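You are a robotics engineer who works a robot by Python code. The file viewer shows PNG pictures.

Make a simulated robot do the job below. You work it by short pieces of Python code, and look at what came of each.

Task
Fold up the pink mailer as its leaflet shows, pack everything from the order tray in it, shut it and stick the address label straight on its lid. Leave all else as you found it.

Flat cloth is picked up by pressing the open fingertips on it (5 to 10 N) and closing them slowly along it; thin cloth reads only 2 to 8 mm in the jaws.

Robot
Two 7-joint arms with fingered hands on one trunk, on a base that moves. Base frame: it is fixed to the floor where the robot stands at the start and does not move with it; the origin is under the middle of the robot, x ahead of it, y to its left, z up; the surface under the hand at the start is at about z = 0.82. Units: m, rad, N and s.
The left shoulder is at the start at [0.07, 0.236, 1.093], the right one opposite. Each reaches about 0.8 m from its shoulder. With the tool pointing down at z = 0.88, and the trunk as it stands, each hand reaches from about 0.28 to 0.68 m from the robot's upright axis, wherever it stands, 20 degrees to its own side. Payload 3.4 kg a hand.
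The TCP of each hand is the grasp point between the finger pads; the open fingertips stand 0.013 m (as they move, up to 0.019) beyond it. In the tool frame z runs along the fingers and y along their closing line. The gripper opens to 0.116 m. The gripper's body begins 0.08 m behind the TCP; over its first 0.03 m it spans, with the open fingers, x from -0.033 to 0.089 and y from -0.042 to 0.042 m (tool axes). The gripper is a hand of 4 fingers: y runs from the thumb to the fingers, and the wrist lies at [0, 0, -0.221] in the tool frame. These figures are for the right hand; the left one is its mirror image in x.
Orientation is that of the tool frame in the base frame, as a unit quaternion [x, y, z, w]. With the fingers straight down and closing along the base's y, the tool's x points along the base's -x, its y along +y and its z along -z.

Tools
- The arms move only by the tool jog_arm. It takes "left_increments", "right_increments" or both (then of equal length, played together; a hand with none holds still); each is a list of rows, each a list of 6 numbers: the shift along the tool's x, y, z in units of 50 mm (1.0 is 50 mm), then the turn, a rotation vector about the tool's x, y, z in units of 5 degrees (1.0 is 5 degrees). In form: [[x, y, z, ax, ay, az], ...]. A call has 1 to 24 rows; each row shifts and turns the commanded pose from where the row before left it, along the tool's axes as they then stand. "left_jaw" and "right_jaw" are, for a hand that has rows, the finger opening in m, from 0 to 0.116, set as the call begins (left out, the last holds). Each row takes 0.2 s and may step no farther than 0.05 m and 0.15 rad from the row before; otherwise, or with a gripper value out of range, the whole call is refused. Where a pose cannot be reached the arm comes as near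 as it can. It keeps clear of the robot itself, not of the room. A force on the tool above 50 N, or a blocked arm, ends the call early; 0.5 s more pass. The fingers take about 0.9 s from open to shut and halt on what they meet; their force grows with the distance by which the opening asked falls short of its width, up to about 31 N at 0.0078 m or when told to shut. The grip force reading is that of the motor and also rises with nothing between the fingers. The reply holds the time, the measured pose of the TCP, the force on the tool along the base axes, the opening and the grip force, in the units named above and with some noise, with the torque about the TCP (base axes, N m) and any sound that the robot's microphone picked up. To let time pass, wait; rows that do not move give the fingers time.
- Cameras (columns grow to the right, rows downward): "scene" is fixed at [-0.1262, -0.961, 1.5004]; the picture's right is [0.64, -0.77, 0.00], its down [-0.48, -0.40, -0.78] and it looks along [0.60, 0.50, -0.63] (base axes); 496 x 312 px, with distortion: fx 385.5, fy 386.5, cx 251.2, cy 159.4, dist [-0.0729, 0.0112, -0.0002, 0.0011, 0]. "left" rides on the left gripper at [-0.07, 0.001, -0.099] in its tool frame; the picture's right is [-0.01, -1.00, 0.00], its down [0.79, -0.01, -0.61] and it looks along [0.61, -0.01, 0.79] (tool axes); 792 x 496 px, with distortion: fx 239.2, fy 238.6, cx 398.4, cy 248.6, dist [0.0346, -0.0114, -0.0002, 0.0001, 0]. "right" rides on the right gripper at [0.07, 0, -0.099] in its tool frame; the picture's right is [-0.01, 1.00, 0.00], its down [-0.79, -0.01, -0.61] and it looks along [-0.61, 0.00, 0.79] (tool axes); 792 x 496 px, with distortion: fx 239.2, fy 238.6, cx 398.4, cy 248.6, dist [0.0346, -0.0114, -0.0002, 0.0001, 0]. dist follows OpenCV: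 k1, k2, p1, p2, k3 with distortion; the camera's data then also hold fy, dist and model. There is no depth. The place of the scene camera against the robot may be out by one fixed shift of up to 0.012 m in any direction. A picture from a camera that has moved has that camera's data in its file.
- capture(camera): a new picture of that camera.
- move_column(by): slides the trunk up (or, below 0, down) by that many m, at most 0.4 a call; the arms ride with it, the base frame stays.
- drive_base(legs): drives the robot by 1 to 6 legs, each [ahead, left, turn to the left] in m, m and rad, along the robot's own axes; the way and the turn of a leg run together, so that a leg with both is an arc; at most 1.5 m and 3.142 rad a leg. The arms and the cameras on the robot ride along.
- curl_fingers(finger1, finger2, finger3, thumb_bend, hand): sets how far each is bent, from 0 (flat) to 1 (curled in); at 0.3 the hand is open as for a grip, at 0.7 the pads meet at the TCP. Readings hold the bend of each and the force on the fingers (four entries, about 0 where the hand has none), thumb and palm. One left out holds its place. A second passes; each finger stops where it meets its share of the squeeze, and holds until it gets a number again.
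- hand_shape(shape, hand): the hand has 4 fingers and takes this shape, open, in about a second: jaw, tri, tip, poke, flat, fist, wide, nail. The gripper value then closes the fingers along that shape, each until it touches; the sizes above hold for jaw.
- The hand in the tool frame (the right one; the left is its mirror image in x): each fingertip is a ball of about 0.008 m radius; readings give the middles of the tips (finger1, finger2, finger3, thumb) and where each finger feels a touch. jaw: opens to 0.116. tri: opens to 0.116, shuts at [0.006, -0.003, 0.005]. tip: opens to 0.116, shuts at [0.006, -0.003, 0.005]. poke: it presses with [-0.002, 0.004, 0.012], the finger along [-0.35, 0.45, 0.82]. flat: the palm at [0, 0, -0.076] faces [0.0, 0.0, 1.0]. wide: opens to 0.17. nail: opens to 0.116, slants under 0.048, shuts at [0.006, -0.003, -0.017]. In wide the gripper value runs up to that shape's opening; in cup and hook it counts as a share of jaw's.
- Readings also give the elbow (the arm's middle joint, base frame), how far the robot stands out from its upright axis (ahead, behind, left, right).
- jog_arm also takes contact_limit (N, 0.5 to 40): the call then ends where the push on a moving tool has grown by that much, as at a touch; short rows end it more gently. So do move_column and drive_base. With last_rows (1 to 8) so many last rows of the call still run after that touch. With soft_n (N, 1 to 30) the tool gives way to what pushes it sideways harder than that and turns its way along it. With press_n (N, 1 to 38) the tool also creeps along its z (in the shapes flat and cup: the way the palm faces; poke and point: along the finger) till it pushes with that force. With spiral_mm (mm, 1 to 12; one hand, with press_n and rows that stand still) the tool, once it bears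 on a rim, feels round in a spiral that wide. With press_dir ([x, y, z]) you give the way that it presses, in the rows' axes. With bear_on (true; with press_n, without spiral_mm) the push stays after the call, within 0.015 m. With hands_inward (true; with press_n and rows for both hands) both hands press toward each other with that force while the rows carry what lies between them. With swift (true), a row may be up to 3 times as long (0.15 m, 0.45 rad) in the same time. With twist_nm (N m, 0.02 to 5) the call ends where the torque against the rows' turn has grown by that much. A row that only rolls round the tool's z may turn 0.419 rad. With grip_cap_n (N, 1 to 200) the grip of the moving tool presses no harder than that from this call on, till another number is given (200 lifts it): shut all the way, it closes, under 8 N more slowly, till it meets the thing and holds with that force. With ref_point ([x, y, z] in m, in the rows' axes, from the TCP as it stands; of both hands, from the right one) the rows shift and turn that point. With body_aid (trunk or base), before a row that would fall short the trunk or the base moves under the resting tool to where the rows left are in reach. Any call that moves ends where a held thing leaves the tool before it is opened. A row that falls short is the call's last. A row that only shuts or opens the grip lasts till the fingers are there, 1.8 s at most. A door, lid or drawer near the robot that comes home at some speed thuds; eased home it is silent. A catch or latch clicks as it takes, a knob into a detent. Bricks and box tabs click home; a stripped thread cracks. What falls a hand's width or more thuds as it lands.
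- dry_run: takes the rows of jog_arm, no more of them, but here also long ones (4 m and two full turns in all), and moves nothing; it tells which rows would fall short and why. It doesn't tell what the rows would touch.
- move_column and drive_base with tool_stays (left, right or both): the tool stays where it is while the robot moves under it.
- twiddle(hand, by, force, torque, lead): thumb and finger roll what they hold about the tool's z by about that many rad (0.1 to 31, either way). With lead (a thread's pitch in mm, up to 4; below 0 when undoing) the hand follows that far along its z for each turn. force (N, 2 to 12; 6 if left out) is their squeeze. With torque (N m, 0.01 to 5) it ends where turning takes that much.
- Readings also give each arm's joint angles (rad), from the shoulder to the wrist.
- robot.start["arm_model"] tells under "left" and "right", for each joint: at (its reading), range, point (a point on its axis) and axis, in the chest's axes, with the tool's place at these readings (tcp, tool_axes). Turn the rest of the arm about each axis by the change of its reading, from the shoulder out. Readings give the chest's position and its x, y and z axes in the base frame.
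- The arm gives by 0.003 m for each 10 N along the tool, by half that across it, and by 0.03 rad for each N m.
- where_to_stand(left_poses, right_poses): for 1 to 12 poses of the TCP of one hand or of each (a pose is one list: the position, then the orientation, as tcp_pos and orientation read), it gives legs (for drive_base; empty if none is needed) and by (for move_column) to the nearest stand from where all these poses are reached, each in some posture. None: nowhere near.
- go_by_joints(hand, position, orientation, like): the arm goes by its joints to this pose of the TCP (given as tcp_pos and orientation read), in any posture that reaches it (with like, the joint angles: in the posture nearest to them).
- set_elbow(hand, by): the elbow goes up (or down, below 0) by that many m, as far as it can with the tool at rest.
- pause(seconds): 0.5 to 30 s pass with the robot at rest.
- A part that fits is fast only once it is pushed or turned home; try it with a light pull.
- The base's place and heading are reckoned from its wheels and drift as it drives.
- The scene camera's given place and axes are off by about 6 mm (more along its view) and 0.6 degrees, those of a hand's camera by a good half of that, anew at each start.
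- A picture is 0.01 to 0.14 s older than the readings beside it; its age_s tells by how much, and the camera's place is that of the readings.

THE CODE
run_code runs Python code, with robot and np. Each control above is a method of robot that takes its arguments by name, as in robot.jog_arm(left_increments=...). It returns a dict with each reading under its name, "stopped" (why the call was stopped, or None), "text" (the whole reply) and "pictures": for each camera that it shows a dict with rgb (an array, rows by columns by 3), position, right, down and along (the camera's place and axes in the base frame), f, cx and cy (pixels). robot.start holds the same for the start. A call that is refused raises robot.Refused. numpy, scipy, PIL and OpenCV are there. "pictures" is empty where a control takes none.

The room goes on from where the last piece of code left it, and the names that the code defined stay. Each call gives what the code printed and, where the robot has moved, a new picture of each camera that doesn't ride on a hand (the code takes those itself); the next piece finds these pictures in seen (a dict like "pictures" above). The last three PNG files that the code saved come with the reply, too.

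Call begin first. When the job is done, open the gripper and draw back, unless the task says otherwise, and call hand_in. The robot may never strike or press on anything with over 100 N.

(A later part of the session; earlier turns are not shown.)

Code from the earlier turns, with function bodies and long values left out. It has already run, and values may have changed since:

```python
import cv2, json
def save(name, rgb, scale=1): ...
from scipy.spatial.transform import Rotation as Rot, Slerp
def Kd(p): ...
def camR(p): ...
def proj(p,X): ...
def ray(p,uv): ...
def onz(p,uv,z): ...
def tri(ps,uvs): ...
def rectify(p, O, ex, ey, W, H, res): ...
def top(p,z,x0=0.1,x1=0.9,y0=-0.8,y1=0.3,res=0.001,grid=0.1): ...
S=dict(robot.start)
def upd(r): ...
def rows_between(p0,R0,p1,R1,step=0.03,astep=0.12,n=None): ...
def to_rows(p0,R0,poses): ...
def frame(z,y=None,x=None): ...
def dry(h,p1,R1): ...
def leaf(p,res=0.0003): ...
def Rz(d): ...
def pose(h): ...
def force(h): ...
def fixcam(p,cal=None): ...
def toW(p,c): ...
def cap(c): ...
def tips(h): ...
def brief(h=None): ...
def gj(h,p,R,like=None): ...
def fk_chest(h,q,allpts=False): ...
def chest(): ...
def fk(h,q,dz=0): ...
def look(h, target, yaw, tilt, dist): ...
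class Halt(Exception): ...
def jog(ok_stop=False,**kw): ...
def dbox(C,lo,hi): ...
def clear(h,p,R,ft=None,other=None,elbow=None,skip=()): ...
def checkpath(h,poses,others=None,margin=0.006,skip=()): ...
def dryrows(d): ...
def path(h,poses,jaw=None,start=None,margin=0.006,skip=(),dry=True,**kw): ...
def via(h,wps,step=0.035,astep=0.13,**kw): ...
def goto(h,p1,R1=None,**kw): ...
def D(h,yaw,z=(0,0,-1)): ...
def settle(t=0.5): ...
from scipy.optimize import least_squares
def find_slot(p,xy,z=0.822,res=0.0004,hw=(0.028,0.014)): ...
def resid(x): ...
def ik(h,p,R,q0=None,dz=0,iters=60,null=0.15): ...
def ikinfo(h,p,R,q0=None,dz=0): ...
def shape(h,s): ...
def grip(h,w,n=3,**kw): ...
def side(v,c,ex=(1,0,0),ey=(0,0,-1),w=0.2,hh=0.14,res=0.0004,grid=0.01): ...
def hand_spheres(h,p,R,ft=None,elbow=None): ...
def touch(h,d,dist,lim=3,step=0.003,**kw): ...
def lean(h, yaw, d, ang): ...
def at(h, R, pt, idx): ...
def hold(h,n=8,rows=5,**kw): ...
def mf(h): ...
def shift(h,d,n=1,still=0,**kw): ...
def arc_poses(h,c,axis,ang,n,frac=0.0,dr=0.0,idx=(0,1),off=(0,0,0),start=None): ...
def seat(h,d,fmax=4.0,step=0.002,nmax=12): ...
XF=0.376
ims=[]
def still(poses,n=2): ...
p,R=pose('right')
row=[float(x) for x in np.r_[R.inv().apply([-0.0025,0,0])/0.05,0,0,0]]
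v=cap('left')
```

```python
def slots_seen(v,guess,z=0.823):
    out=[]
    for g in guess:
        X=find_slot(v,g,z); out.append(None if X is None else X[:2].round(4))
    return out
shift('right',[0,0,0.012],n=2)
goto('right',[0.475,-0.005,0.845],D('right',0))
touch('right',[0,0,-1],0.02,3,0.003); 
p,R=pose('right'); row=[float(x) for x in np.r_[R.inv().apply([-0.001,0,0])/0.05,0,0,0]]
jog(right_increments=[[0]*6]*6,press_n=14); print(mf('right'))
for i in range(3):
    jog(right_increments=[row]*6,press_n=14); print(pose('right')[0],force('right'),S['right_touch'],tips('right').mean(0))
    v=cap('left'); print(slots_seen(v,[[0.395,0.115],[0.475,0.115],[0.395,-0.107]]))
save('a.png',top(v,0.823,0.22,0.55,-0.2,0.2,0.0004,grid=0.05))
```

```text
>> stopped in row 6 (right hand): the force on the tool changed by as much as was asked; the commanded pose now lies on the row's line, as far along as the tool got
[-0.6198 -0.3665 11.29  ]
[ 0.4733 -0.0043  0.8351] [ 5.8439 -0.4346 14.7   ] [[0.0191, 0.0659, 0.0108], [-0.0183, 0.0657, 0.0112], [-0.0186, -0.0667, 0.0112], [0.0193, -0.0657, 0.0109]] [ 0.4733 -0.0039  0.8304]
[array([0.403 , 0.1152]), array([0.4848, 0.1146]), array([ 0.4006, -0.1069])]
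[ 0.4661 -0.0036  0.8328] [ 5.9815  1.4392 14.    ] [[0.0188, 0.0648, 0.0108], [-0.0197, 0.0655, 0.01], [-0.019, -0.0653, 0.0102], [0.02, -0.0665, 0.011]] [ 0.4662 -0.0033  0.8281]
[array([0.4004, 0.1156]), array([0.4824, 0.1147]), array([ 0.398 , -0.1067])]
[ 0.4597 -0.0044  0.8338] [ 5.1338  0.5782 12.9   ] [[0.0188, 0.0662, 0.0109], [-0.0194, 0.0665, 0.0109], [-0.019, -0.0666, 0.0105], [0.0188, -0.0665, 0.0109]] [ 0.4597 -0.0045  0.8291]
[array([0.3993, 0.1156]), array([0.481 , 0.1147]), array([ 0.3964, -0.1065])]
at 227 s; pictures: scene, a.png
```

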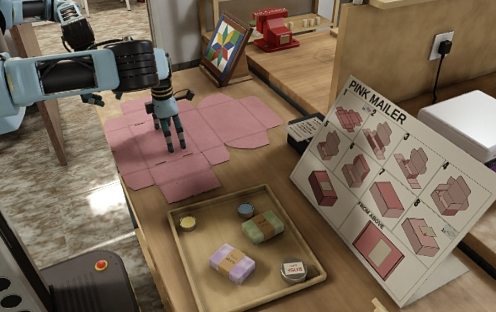

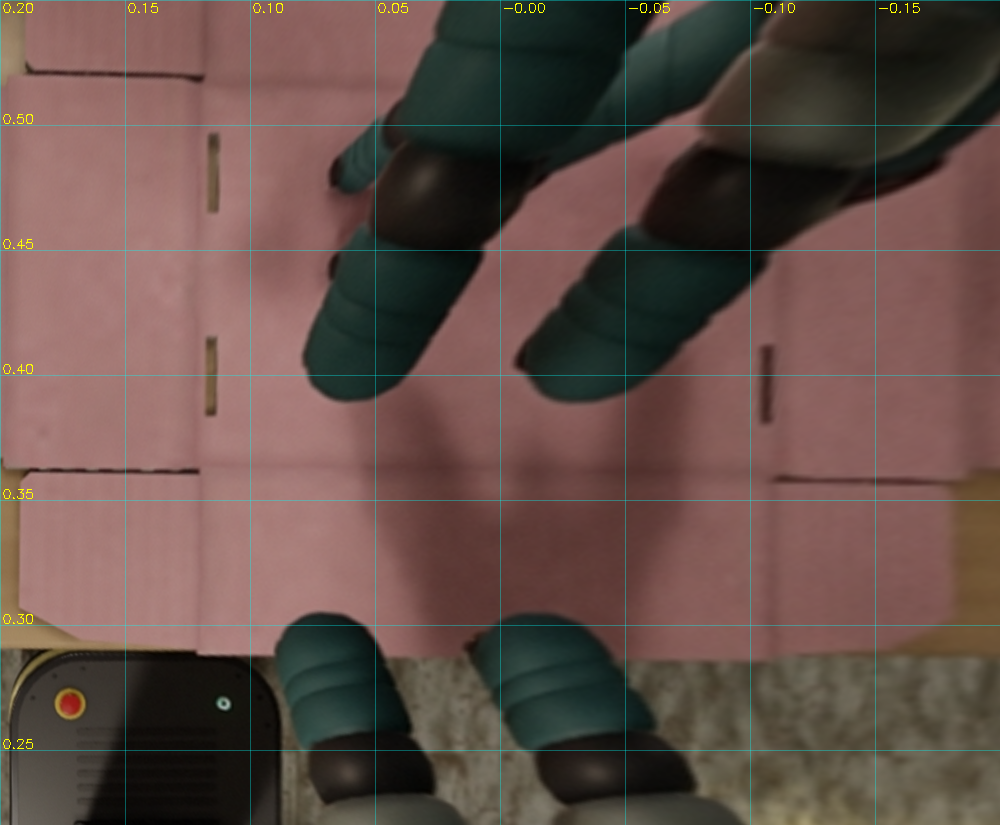

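```python
shift('right',[0,0,0.012],n=2)
goto('right',[0.48,-0.005,0.845],D('right',0))
touch('right',[0,0,-1],0.02,3,0.003); 
p,R=pose('right'); row=[float(x) for x in np.r_[R.inv().apply([-0.0025,0,0])/0.05,0,0,0]]
jog(right_increments=[[0]*6]*2+[row]*16,press_n=6)
shift('right',[0,0,0.012],n=2)
v=cap('left'); sl=slots_seen(v,[[0.388,0.115],[0.47,0.115],[0.388,-0.107]]); print(sl)
save('a.png',top(v,0.823,0.22,0.55,-0.2,0.2,0.0004,grid=0.05))
upd(robot.move_column(by=0.05)); brief()
```

```text
>> stopped in row 6 (right hand): the force on the tool changed by as much as was asked; the commanded pose now lies on the row's line, as far along as the tool got
[array([0.3856, 0.1155]), array([0.4672, 0.1147]), array([ 0.3834, -0.1067])]
left p [0.331  0.1198 0.9708] z [ 0.18  0.   -0.98] y [-0.98  0.   -0.18] F [-0.6 -0.2  0.2] w 0.0345 ff [0.0, 0.0, 0.0, 0.1, 0.0, 0.0] J [ 1.28  0.84 -1.54  2.43 -2.02  1.6   1.57] elb [0.27 0.42 1.19]
right p [ 0.4405 -0.004   0.8935] z [ 0. -0. -1.] y [ 0. -1.  0.] F [-0.2  0.2 -0.1] w 0.1142 ff [0.0, 0.0, 0.0, 0.1, 0.0, 0.1] J [ 1.6   0.21 -2.    1.55 -1.54  1.14 -0.24] elb [ 0.34 -0.27  1.24]
at 237 s; pictures: scene, a.png
```

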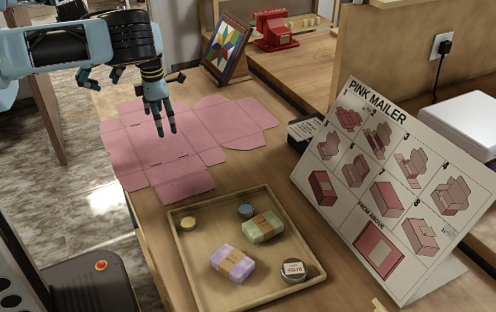

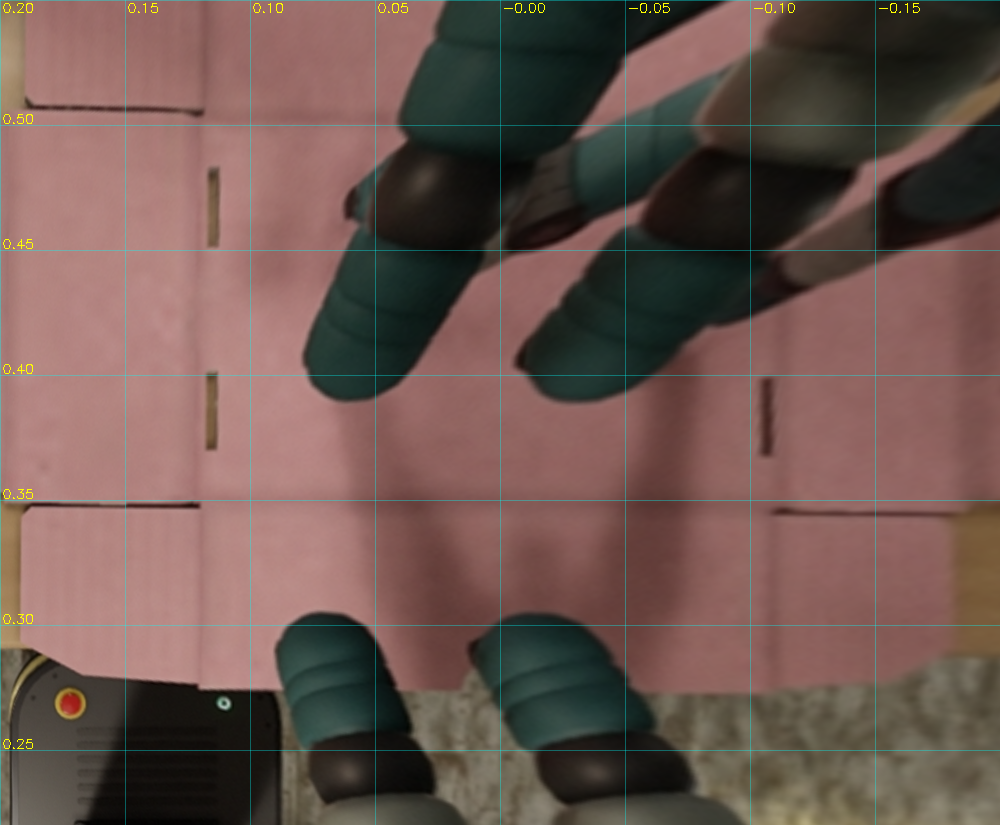

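```python
BC=np.array([0.4253,0.004]); XF=BC[0]-0.076
goto('right',[0.440,-0.055,0.85],D('right',0),jaw=0.07)
touch('right',[0,0,-1],0.02,3,0.003); hold('right',18); brief('right')
grip('left',0.045,3); print(S['left_fingertips'])
for ang in (15,20,25):
    R=lean('left',90,[1,0],ang); p=at('left',R,[0.26,0.085,0.812],(0,1)); ikinfo('left',p,R)
    p0,R0=pose('left')
    print(robot.dry_run(left_increments=to_rows(p0,R0,rows_between(p0,R0,p,R)))['text'])
```

```text
>> stopped in row 7 (right hand): the force on the tool changed by as much as was asked; the commanded pose now lies on the row's line, as far along as the tool got
right p [ 0.4396 -0.055   0.8364] z [-0.  0. -1.] y [-0. -1. -0.] F [-1.2 -1.5 18.9] w 0.0704 ff [6.7, 4.7, 6.2, 0.1, 2.6, 0.0] J [ 1.5   0.31 -2.09  1.55 -1.63  1.03 -0.3 ] elb [ 0.34 -0.3   1.21]
[[-0.0191, 0.0283, -0.0139], [0.0185, 0.0284, -0.0143], [0.019, -0.0271, -0.0152], [-0.0191, -0.0285, -0.014]]
left err 0.0000 q [ 1.07  0.59 -1.99  2.17 -2.6   1.36  1.85] margin 0.26 j5 elb [0.27 0.37 1.12]
every row is in reach
left fingertips at the last pose, as now bent (base frame): [[0.281, 0.004, 0.811], [0.267, -0.031, 0.812], [0.317, -0.05, 0.827], [0.331, -0.015, 0.826]]
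left err 0.0000 q [ 1.19  0.52 -2.15  2.2  -2.67  1.36  2.02] margin 0.19 j5 elb [0.29 0.35 1.14]
every row is in reach
left fingertips at the last pose, as now bent (base frame): [[0.281, 0.004, 0.812], [0.267, -0.031, 0.812], [0.315, -0.049, 0.831], [0.33, -0.014, 0.831]]
left err 0.0000 q [ 1.23  0.45 -2.24  2.22 -2.76  1.4   2.15] margin 0.11 j5 elb [0.3  0.34 1.15]
every row is in reach
left fingertips at the last pose, as now bent (base frame): [[0.281, 0.004, 0.811], [0.267, -0.031, 0.811], [0.314, -0.049, 0.836], [0.328, -0.014, 0.835]]
at 244 s; pictures: scene
```

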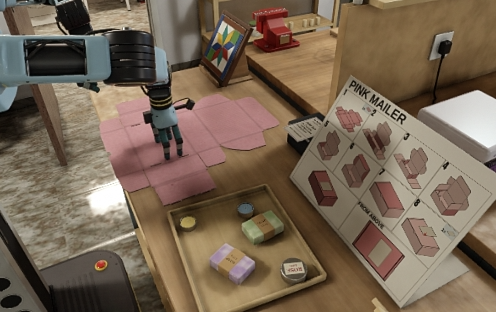

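```python
R=lean('left',90,[1,0],24)
goto('left',at('left',R,[0.258,0.085,0.85],(0,1)),R)
goto('left',at('left',R,[0.258,0.085,0.812],(0,1)),R,step=0.01,margin=0.0)
goto('left',at('left',R,[0.274,0.085,0.812],(0,1)),R,step=0.005,margin=0.0); print(tips('left'),force('left'))
def wallpt(c,u,th,r,off):
    # point at radius r along a panel hinged at c, flat direction u, raised by th; off = distance under (outside) the panel's mid plane
    u=np.array(u,float);t=np.deg2rad(th);z=np.array([0,0,1.])
    return np.array(c,float)+r*(np.cos(t)*u+np.sin(t)*z)+off*(np.sin(t)*u-np.cos(t)*z)
ims=[]
for th,r_,ln in [(5,0.074,24),(10,0.072,24),(20,0.070,24),(35,0.068,22),(50,0.067,20),(70,0.067,16)]:
    R=lean('left',90,[1,0],ln); t=wallpt([XF,0.085,0.822],[-1,0,0],th,r_,0.009)
    p0,R0=pose('left')
    path('left',still(rows_between(p0,R0,at('left',R,t,(0,1)),R,step=0.006),3),margin=0.0)
    print(th,mf('left').round(2),tips('left')[:2].mean(0),S['left_finger forces'][:4],mf('right').round(1))
    ims.append(cap('left')['rgb'][0:400,140:660])
save('a.png',np.vstack([np.hstack(ims[:3]),np.hstack(ims[3:])]))
```

```text
[[0.2737 0.1033 0.8127]
 [0.2733 0.0657 0.813 ]
 [0.3236 0.0651 0.8364]
 [0.3255 0.1032 0.8359]] [-0.8252  0.7544 -0.2   ]
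5 [-1.83 -0.01 -1.36] [0.2744 0.0854 0.8194] [1.1, 1.1, 0.0, 0.1] [-0.7  1.8 18.3]
10 [-3.1  -0.09 -2.02] [0.2767 0.0867 0.8259] [1.6, 1.6, 0.0, 0.0] [-0.5  1.7 18.3]
20 [-3.39  1.97 -2.9 ] [0.2799 0.0851 0.8364] [1.8, 2.1, 0.0, 0.0] [-0.4  1.2 18. ]
35 [-3.66  1.75 -3.05] [0.2878 0.0862 0.8544] [1.6, 2.9, 0.1, 0.1] [ 0.3  2.  18.6]
50 [-4.08  2.16 -1.76] [0.2997 0.0839 0.8682] [1.4, 2.9, 0.0, 0.0] [ 0.7  2.  18. ]
70 [-3.96  0.33 -1.98] [0.3192 0.0846 0.8817] [1.3, 2.5, 0.0, 0.0] [ 0.4  1.7 17.9]
at 256 s; pictures: scene, a.png
```

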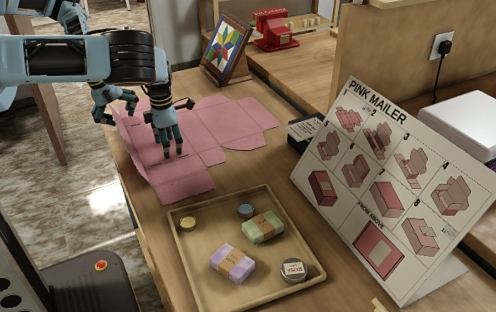

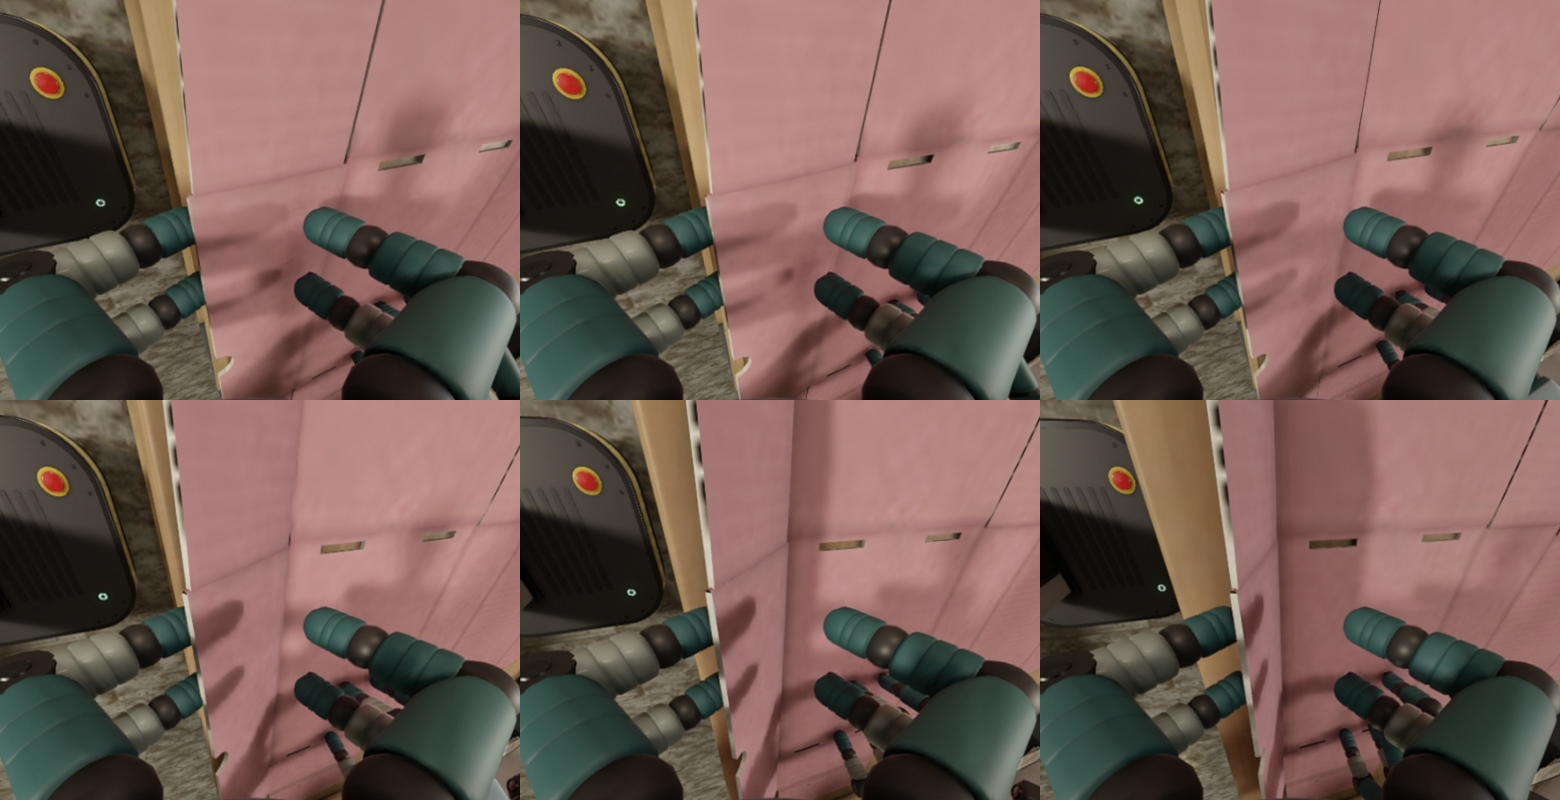

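```python
HD=0.076; HW=0.118
BOX=dict(x=0.4253,y=0.004,yaw=-0.55,z=0.822,front=0,back=0,lid=0,tuck=0,dustL=0,dustR=0,earFL=0,earFR=0,earBL=0,earBR=0,sideL=0,sideR=0,stripL=0,stripR=0,inL=0,inR=0)
def Tf(R=np.eye(3),t=(0,0,0)):
    T=np.eye(4);T[:3,:3]=R;T[:3,3]=t;return T
def hinge(pt,out,ang):
    # child frame: x = outward from the crease, y along the crease, z inner face normal
    out=np.array([out[0],out[1],0.]);R0=np.c_[out,np.cross([0,0,1],out),[0,0,1]]
    return Tf(R0@Rot.from_euler('y',-ang,degrees=True).as_matrix(),[pt[0],pt[1],0])
def rect(l,w): return [(0,-w),(l,-w),(l,w),(0,w)]
def model(B=None):
    B=B or BOX;F={};Pn={}
    F['base']=Tf(Rz(B['yaw']).as_matrix(),[B['x'],B['y'],B['z']]);Pn['base']=[(-HD,-HW),(HD,-HW),(HD,HW),(-HD,HW)]
    F['front']=F['base']@hinge((-HD,0),(-1,0),B['front']);Pn['front']=rect(0.0755,0.1155)
    F['back']=F['base']@hinge((HD,0),(1,0),B['back']);Pn['back']=rect(0.076,0.1155)
    F['lid']=F['back']@hinge((0.076,0),(1,0),B['lid']);Pn['lid']=rect(0.149,0.107)
    F['tuck']=F['lid']@hinge((0.149,0),(1,0),B['tuck']);Pn['tuck']=[(0,-.102),(.052,-.102),(.064,-.097),(.069,-.085),(.069,.085),(.064,.097),(.052,.102),(0,.102)]
    for s,n in ((1,'L'),(-1,'R')):
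        F['dust'+n]=F['lid']@hinge((0,s*0.107),(0,s),B['dust'+n]);Pn['dust'+n]=[(a,-s*b_) for a,b_ in [(0,.003),(.01,.004),(.03,.016),(.048,.037),(.066,.066),(.066,.120),(0,.143)]]
        ear=[(0,.002),(.068,.002),(.072,.006),(.072,.059),(.047,.071),(0,.074)]
        F['earB'+n]=F['back']@hinge((0,s*0.1155),(0,s),B['earB'+n]);Pn['earB'+n]=[(a,-s*b_) for a,b_ in ear]
        F['earF'+n]=F['front']@hinge((0,-s*0.1155),(0,-s),B['earF'+n]);Pn['earF'+n]=[(a,s*b_) for a,b_ in ear]
        F['side'+n]=F['base']@hinge((0,s*HW),(0,s),B['side'+n]);Pn['side'+n]=rect(0.075,0.077)
        F['strip'+n]=F['side'+n]@hinge((0.075,0),(1,0),B['strip'+n]);Pn['strip'+n]=rect(0.007,0.074)
        F['in'+n]=F['strip'+n]@hinge((0.007,0),(1,0),B['in'+n]);Pn['in'+n]=[(0,-.0735),(.074,-.071),(.074,.071),(0,.0735)]
    W={k:(F[k]@np.array([[a,b_,0,1] for a,b_ in Pn[k]]).T).T[:,:3] for k in F}
    for i,(a,s) in enumerate([(-1,1),(1,1),(-1,-1),(1,-1)]):
        W['slot%d'%i]=(F['base']@np.array([[a*0.0408+dx,s*0.1112+dy,0.001,1] for dx,dy in [(-.0155,-.0022),(.0155,-.0022),(.0155,.0022),(-.0155,.0022)]]).T).T[:,:3]
    return F,W
def overlay(v,B=None,scale=2,only=None,crop=None,extra=None):
    im=cv2.resize(v['rgb'],None,fx=scale,fy=scale,interpolation=cv2.INTER_CUBIC);ov=im.copy()
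    F,W=model(B)
    if extra: W.update(extra)
    for k,poly in W.items():
        if only and not any(k.startswith(o) for o in only): continue
        for a,b_ in zip(poly,np.roll(poly,-1,0)):
            uv=(proj(v,np.linspace(a,b_,14))+0.5)*scale-0.5
            for u0,u1 in zip(uv[:-1],uv[1:]):
                if np.isfinite(u0).all() and np.isfinite(u1).all() and np.abs(np.r_[u0,u1]).max()<5000:
                    cv2.line(ov,tuple((u0*16).astype(int)),tuple((u1*16).astype(int)),(0,255,0),1,cv2.LINE_AA,4)
    im=cv2.addWeighted(ov,0.7,im,0.3,0)
    if crop: im=im[crop[1]*scale:crop[3]*scale,crop[0]*scale:crop[2]*scale]
    return im
def fitang(keys,obs_,B=None):
    # obs_: (view, panel, vertex index, uv)
    B=dict(B or BOX)
    def f(x):
        B.update(zip(keys,x));W=model(B)[1]
        return np.concatenate([proj(v,W[k][i])[0]-uv for v,k,i,uv in obs_])
    s=least_squares(f,[B[k] for k in keys],x_scale=[0.001 if k in 'xyz' else 1 for k in keys]); f(s.x)
    print(dict(zip(keys,s.x.round(4))),'res',s.fun.round(1)); return dict(zip(keys,s.x))
def pushto(h,c,u,seq,Rf,idx=(0,1),off=0.009,step=0.006,**kw):
    p0,R0=pose(h);poses=[]
    for th,r_,ln in seq:
        R=Rf(ln);p=at(h,R,wallpt(c,u,th,r_,off),idx)
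        poses+=rows_between(p0,R0,p,R,step=step);p0,R0=p,R
    path(h,still(poses,3),**kw)
    print(seq[-1],mf(h).round(2),tips(h)[list(idx)].mean(0),S[h+'_finger forces'][:4])
Rf=lambda ln: lean('left',90,[1,0],ln)
pushto('left',[XF,0.085,0.822],[-1,0,0],[(82,0.066,14),(95,0.066,10)],Rf)
v1=cap('left')
for th in (88,81,74,67,60):
    pushto('left',[XF,0.085,0.822],[-1,0,0],[(th,0.066,10)],Rf)
v2=cap('left')
save('a.png',overlay(v1,dict(BOX,front=95)));save('b.png',overlay(v2,dict(BOX,front=70)))
```

```text
(95, 0.066, 10) [-3.44 -0.71 -1.63] [0.3458 0.0842 0.8887] [0.9, 2.4, 0.1, 0.0]
(88, 0.066, 10) [-1.54 -0.65 -0.89] [0.3383 0.0858 0.8864] [0.6, 1.3, 0.1, 0.1]
(81, 0.066, 10) [-1.37  0.35 -0.93] [0.3301 0.0855 0.8881] [0.1, 1.3, 0.0, 0.0]
(74, 0.066, 10) [-1.24  0.51  0.19] [0.3232 0.0849 0.8801] [0.1, 0.9, 0.0, 0.0]
(67, 0.066, 10) [-0.49 -0.18 -0.79] [0.3156 0.0848 0.8809] [0.1, 0.5, 0.0, 0.0]
(60, 0.066, 10) [ 0.29 -0.09 -0.04] [0.3061 0.0836 0.8753] [0.0, 0.0, 0.1, 0.0]
at 264 s; pictures: scene, a.png, b.png
```

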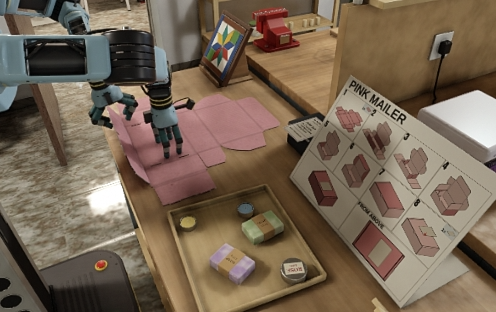

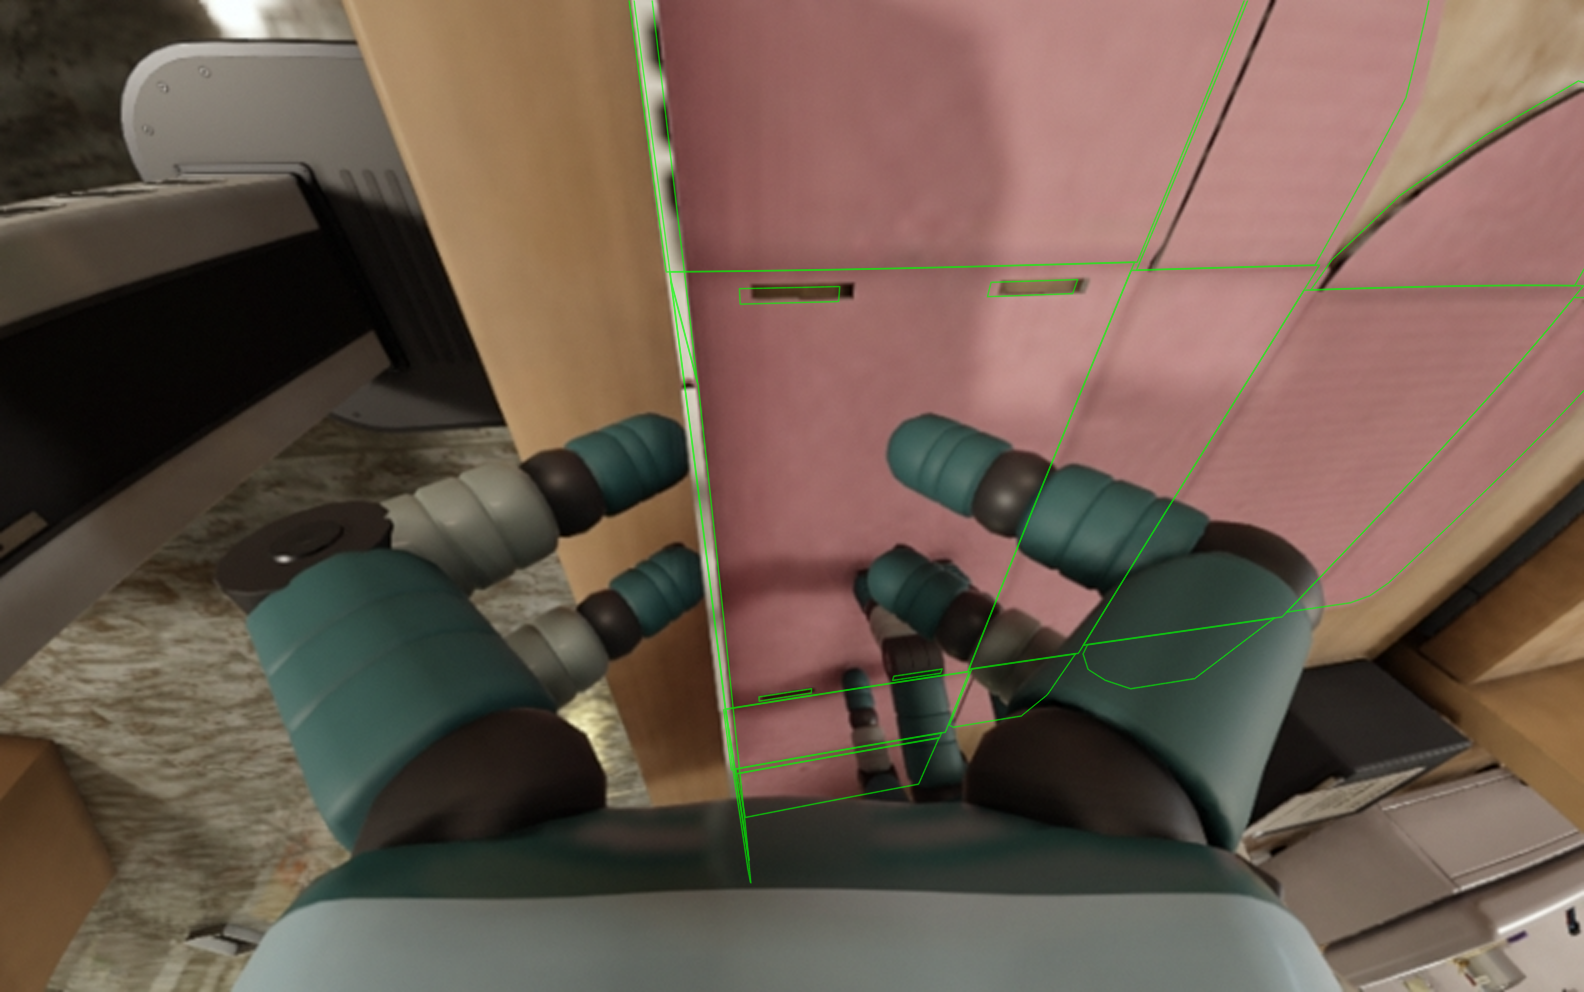

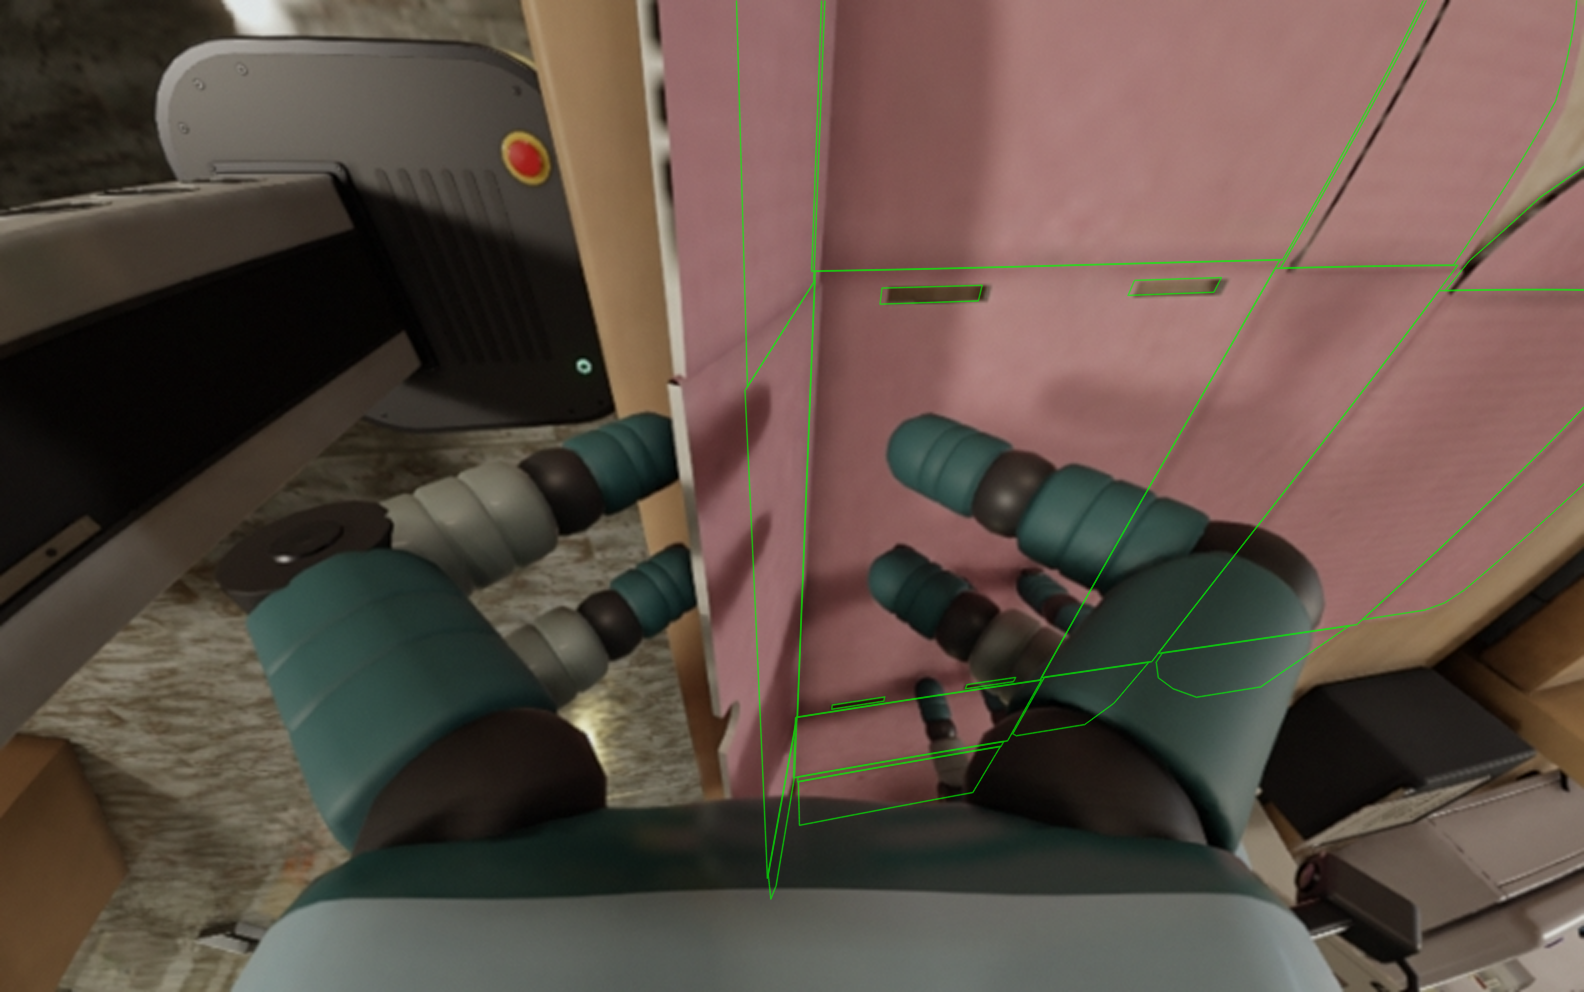

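```python
BOX['x']=0.4265
pushto('left',[XF,0.085,0.822],[-1,0,0],[(40,0.066,12)],Rf)
v1=cap('left'); settle(15); v2=cap('left')
save('a.png',np.hstack([overlay(v1,dict(BOX,front=55),crop=(250,0,600,400)),overlay(v2,dict(BOX,front=55),crop=(250,0,600,400))]))
```

```text
(40, 0.066, 12) [-0.12  0.3  -0.06] [0.2935 0.0872 0.8585] [0.0, 0.0, 0.0, 0.1]
at 280 s; pictures: scene, a.png
```

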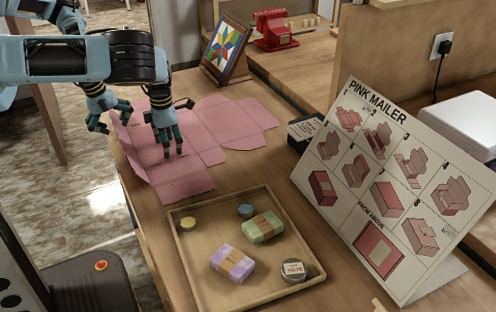

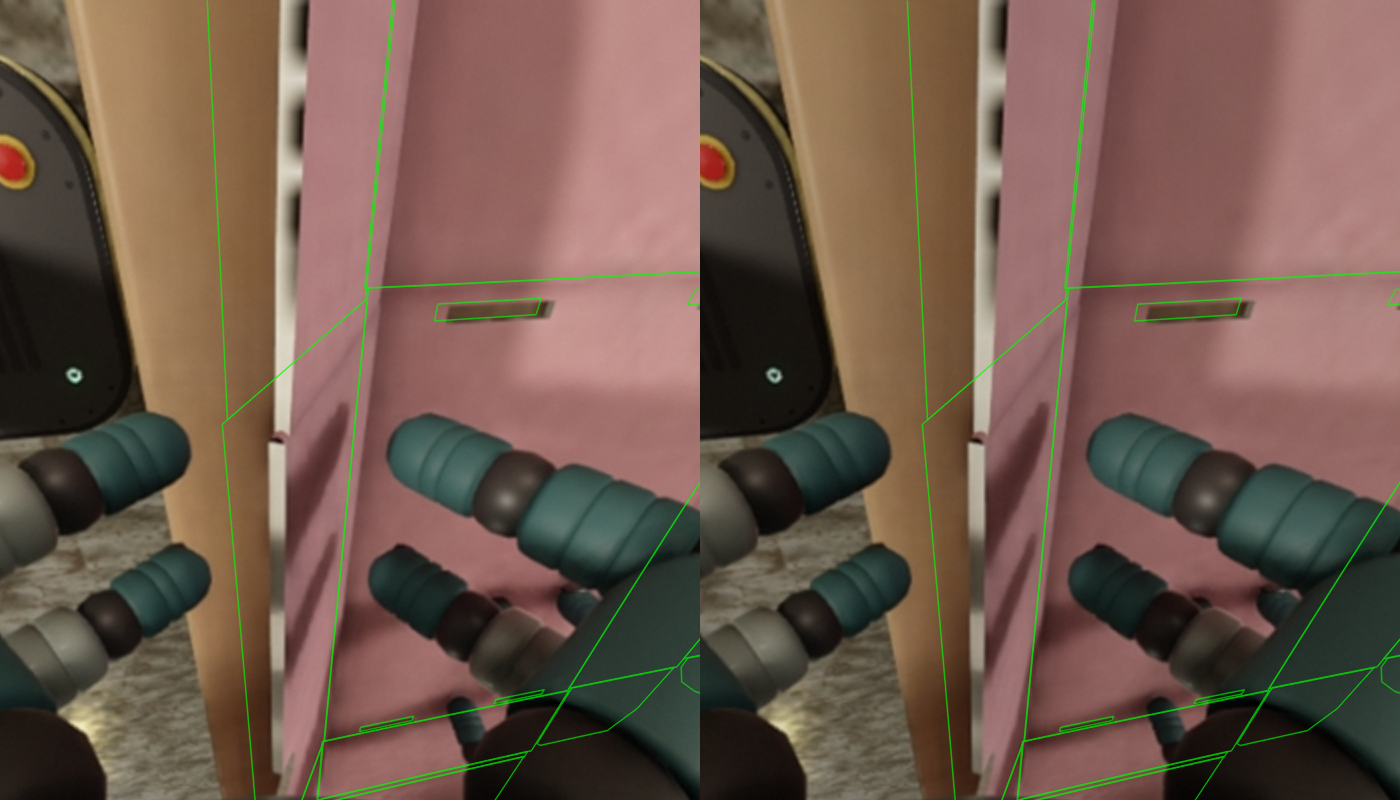

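```python
BOX['x']=0.428; XF=BOX['x']-HD
pushto('left',[XF,0.085,0.822],[-1,0,0],[(60,0.066,12),(80,0.066,10),(95,0.066,8),(110,0.066,5),(126,0.066,0)],Rf)
v1=cap('left')
pushto('left',[XF,0.085,0.822],[-1,0,0],[(110,0.066,5),(95,0.066,8),(76,0.068,8)],Rf)
v2=cap('left')
save('a.png',np.hstack([overlay(v1,dict(BOX,front=125),crop=(220,0,600,400)),overlay(v2,dict(BOX,front=90),crop=(220,0,600,400))]))
```

```text
(126, 0.066, 0) [-4.31 -0.36  0.39] [0.3831 0.0829 0.8805] [1.2, 2.5, 0.0, 0.0]
(76, 0.068, 8) [ 0.08  0.3  -0.33] [0.3286 0.0856 0.8843] [0.0, 0.1, 0.0, 0.1]
at 288 s; pictures: scene, a.png
```

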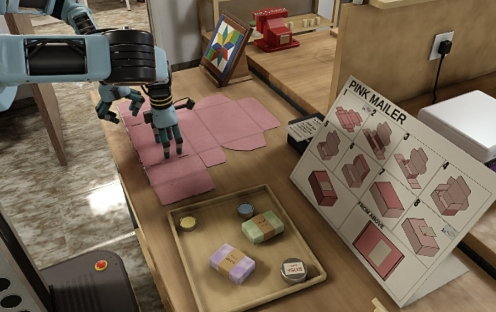

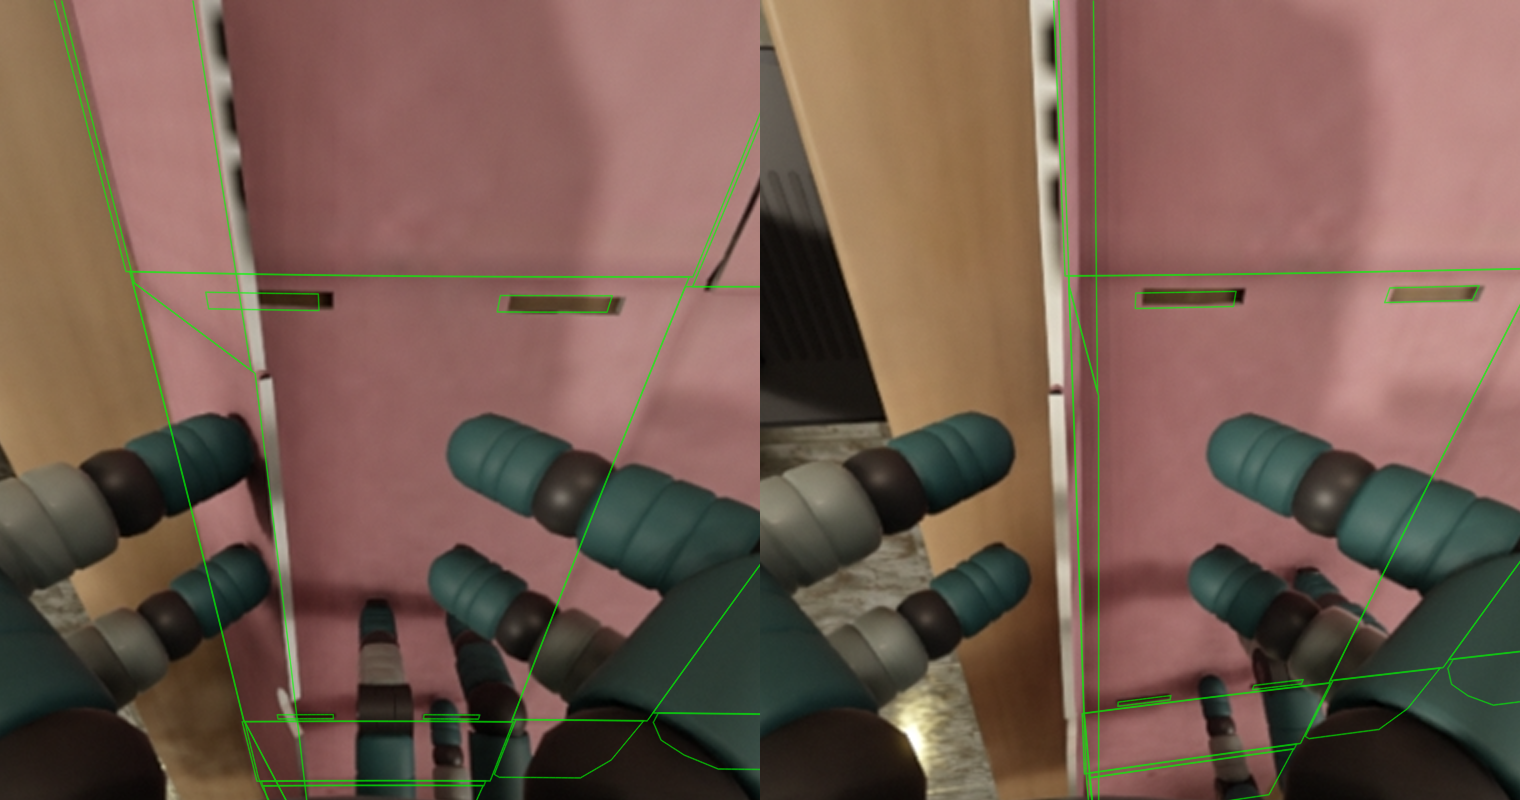

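```python
BOX['x']=0.430; XF=BOX['x']-HD
pushto('left',[XF,0.085,0.822],[-1,0,0],[(95,0.066,8),(110,0.066,5),(124,0.066,0),(135,0.066,-3)],Rf)
v1=cap('left')
pushto('left',[XF,0.085,0.822],[-1,0,0],[(122,0.066,0),(110,0.066,5),(95,0.066,8),(80,0.068,8)],Rf)
v2=cap('left')
save('a.png',np.hstack([overlay(v1,dict(BOX,front=135),crop=(220,0,600,400)),overlay(v2,dict(BOX,front=90),crop=(220,0,600,400))]))
```

```text
(135, 0.066, -3) [-4.93 -0.35  0.56] [0.3924 0.0849 0.8754] [1.3, 2.7, 0.0, 0.1]
(80, 0.068, 8) [-0.06  0.34  0.13] [0.334  0.0853 0.8875] [0.0, 0.1, 0.1, 0.0]
at 294 s; pictures: scene, a.png
```

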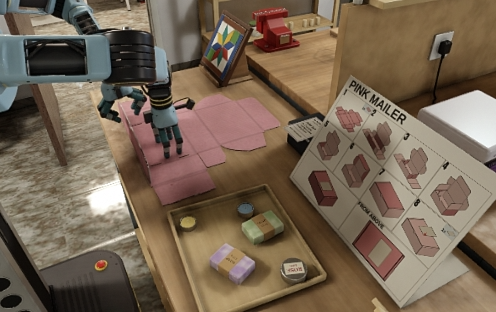

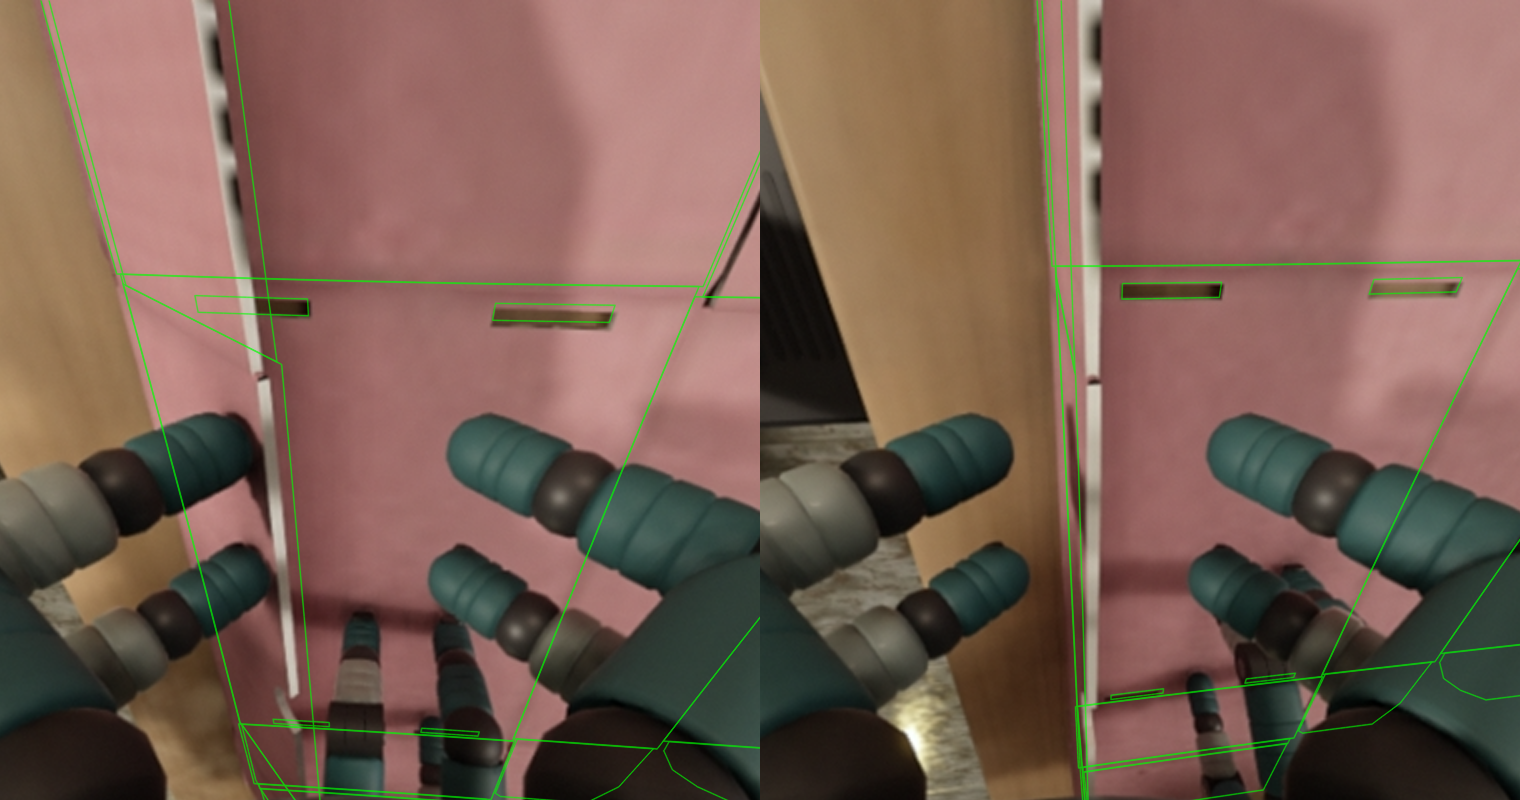

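```python
def poly_dist(C,T,poly3):
    L=(C-T[:3,3])@T[:3,:3];P2=((poly3-T[:3,3])@T[:3,:3])[:,:2]
    a=P2;b_=np.roll(P2,-1,0);e_=b_-a
    d=L[:,None,:2]-a[None];t=np.clip((d*e_).sum(2)/(e_*e_).sum(1),0,1)
    de=np.linalg.norm(d-t[...,None]*e_,axis=2).min(1)
    cr=e_[None,:,0]*d[...,1]-e_[None,:,1]*d[...,0]
    inside=(cr>=0).all(1)|(cr<=0).all(1)
    return np.hypot(np.where(inside,0,de),L[:,2])-0.0012
def boxclear(h,p,R,B=None,ft=None,thr=0.01,elbow=None):
    C,rad,nm=hand_spheres(h,np.array(p),R,ft,elbow);F,W=model(B);out={}
    for k in F:
        d=poly_dist(C,F[k],W[k])-rad
        if d.min()<thr: out[k]=(round(float(d.min()),4),nm[d.argmin()])
    return out
def jawtips(h,w,z=0.005):
    s=1 if h=='right' else -1;y=w/2+0.008
    return np.array([[s*0.019,y,z],[-s*0.019,y,z],[-s*0.019,-y,z],[s*0.019,-y,z]])
shift('left',[0,0,0.05],n=3)
shape('left','jaw')
shift('right',[0,0,0.10],n=4)
goto('right',[0.47,-0.20,1.0],D('right',-90))
goto('left',[0.40,0.16,1.02],D('left',90,[0,-0.3,-1]))
BOX['front']=92
vL=cap('left');vR=cap('right')
g=[[0.389,0.115],[0.471,0.115],[0.389,-0.107],[0.471,-0.107]]
print(slots_seen(vL,g),slots_seen(vR,g))
save('a.png',overlay(vL));save('b.png',overlay(vR))
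```

```text
[array([0.3894, 0.1176]), array([0.4701, 0.1155]), array([ 0.3834, -0.1055]), array([ 0.4642, -0.1078])] [array([0.392 , 0.1159]), array([0.4724, 0.1142]), array([ 0.3856, -0.106 ]), array([ 0.4664, -0.1081])]
at 303 s; pictures: scene, a.png, b.png
```

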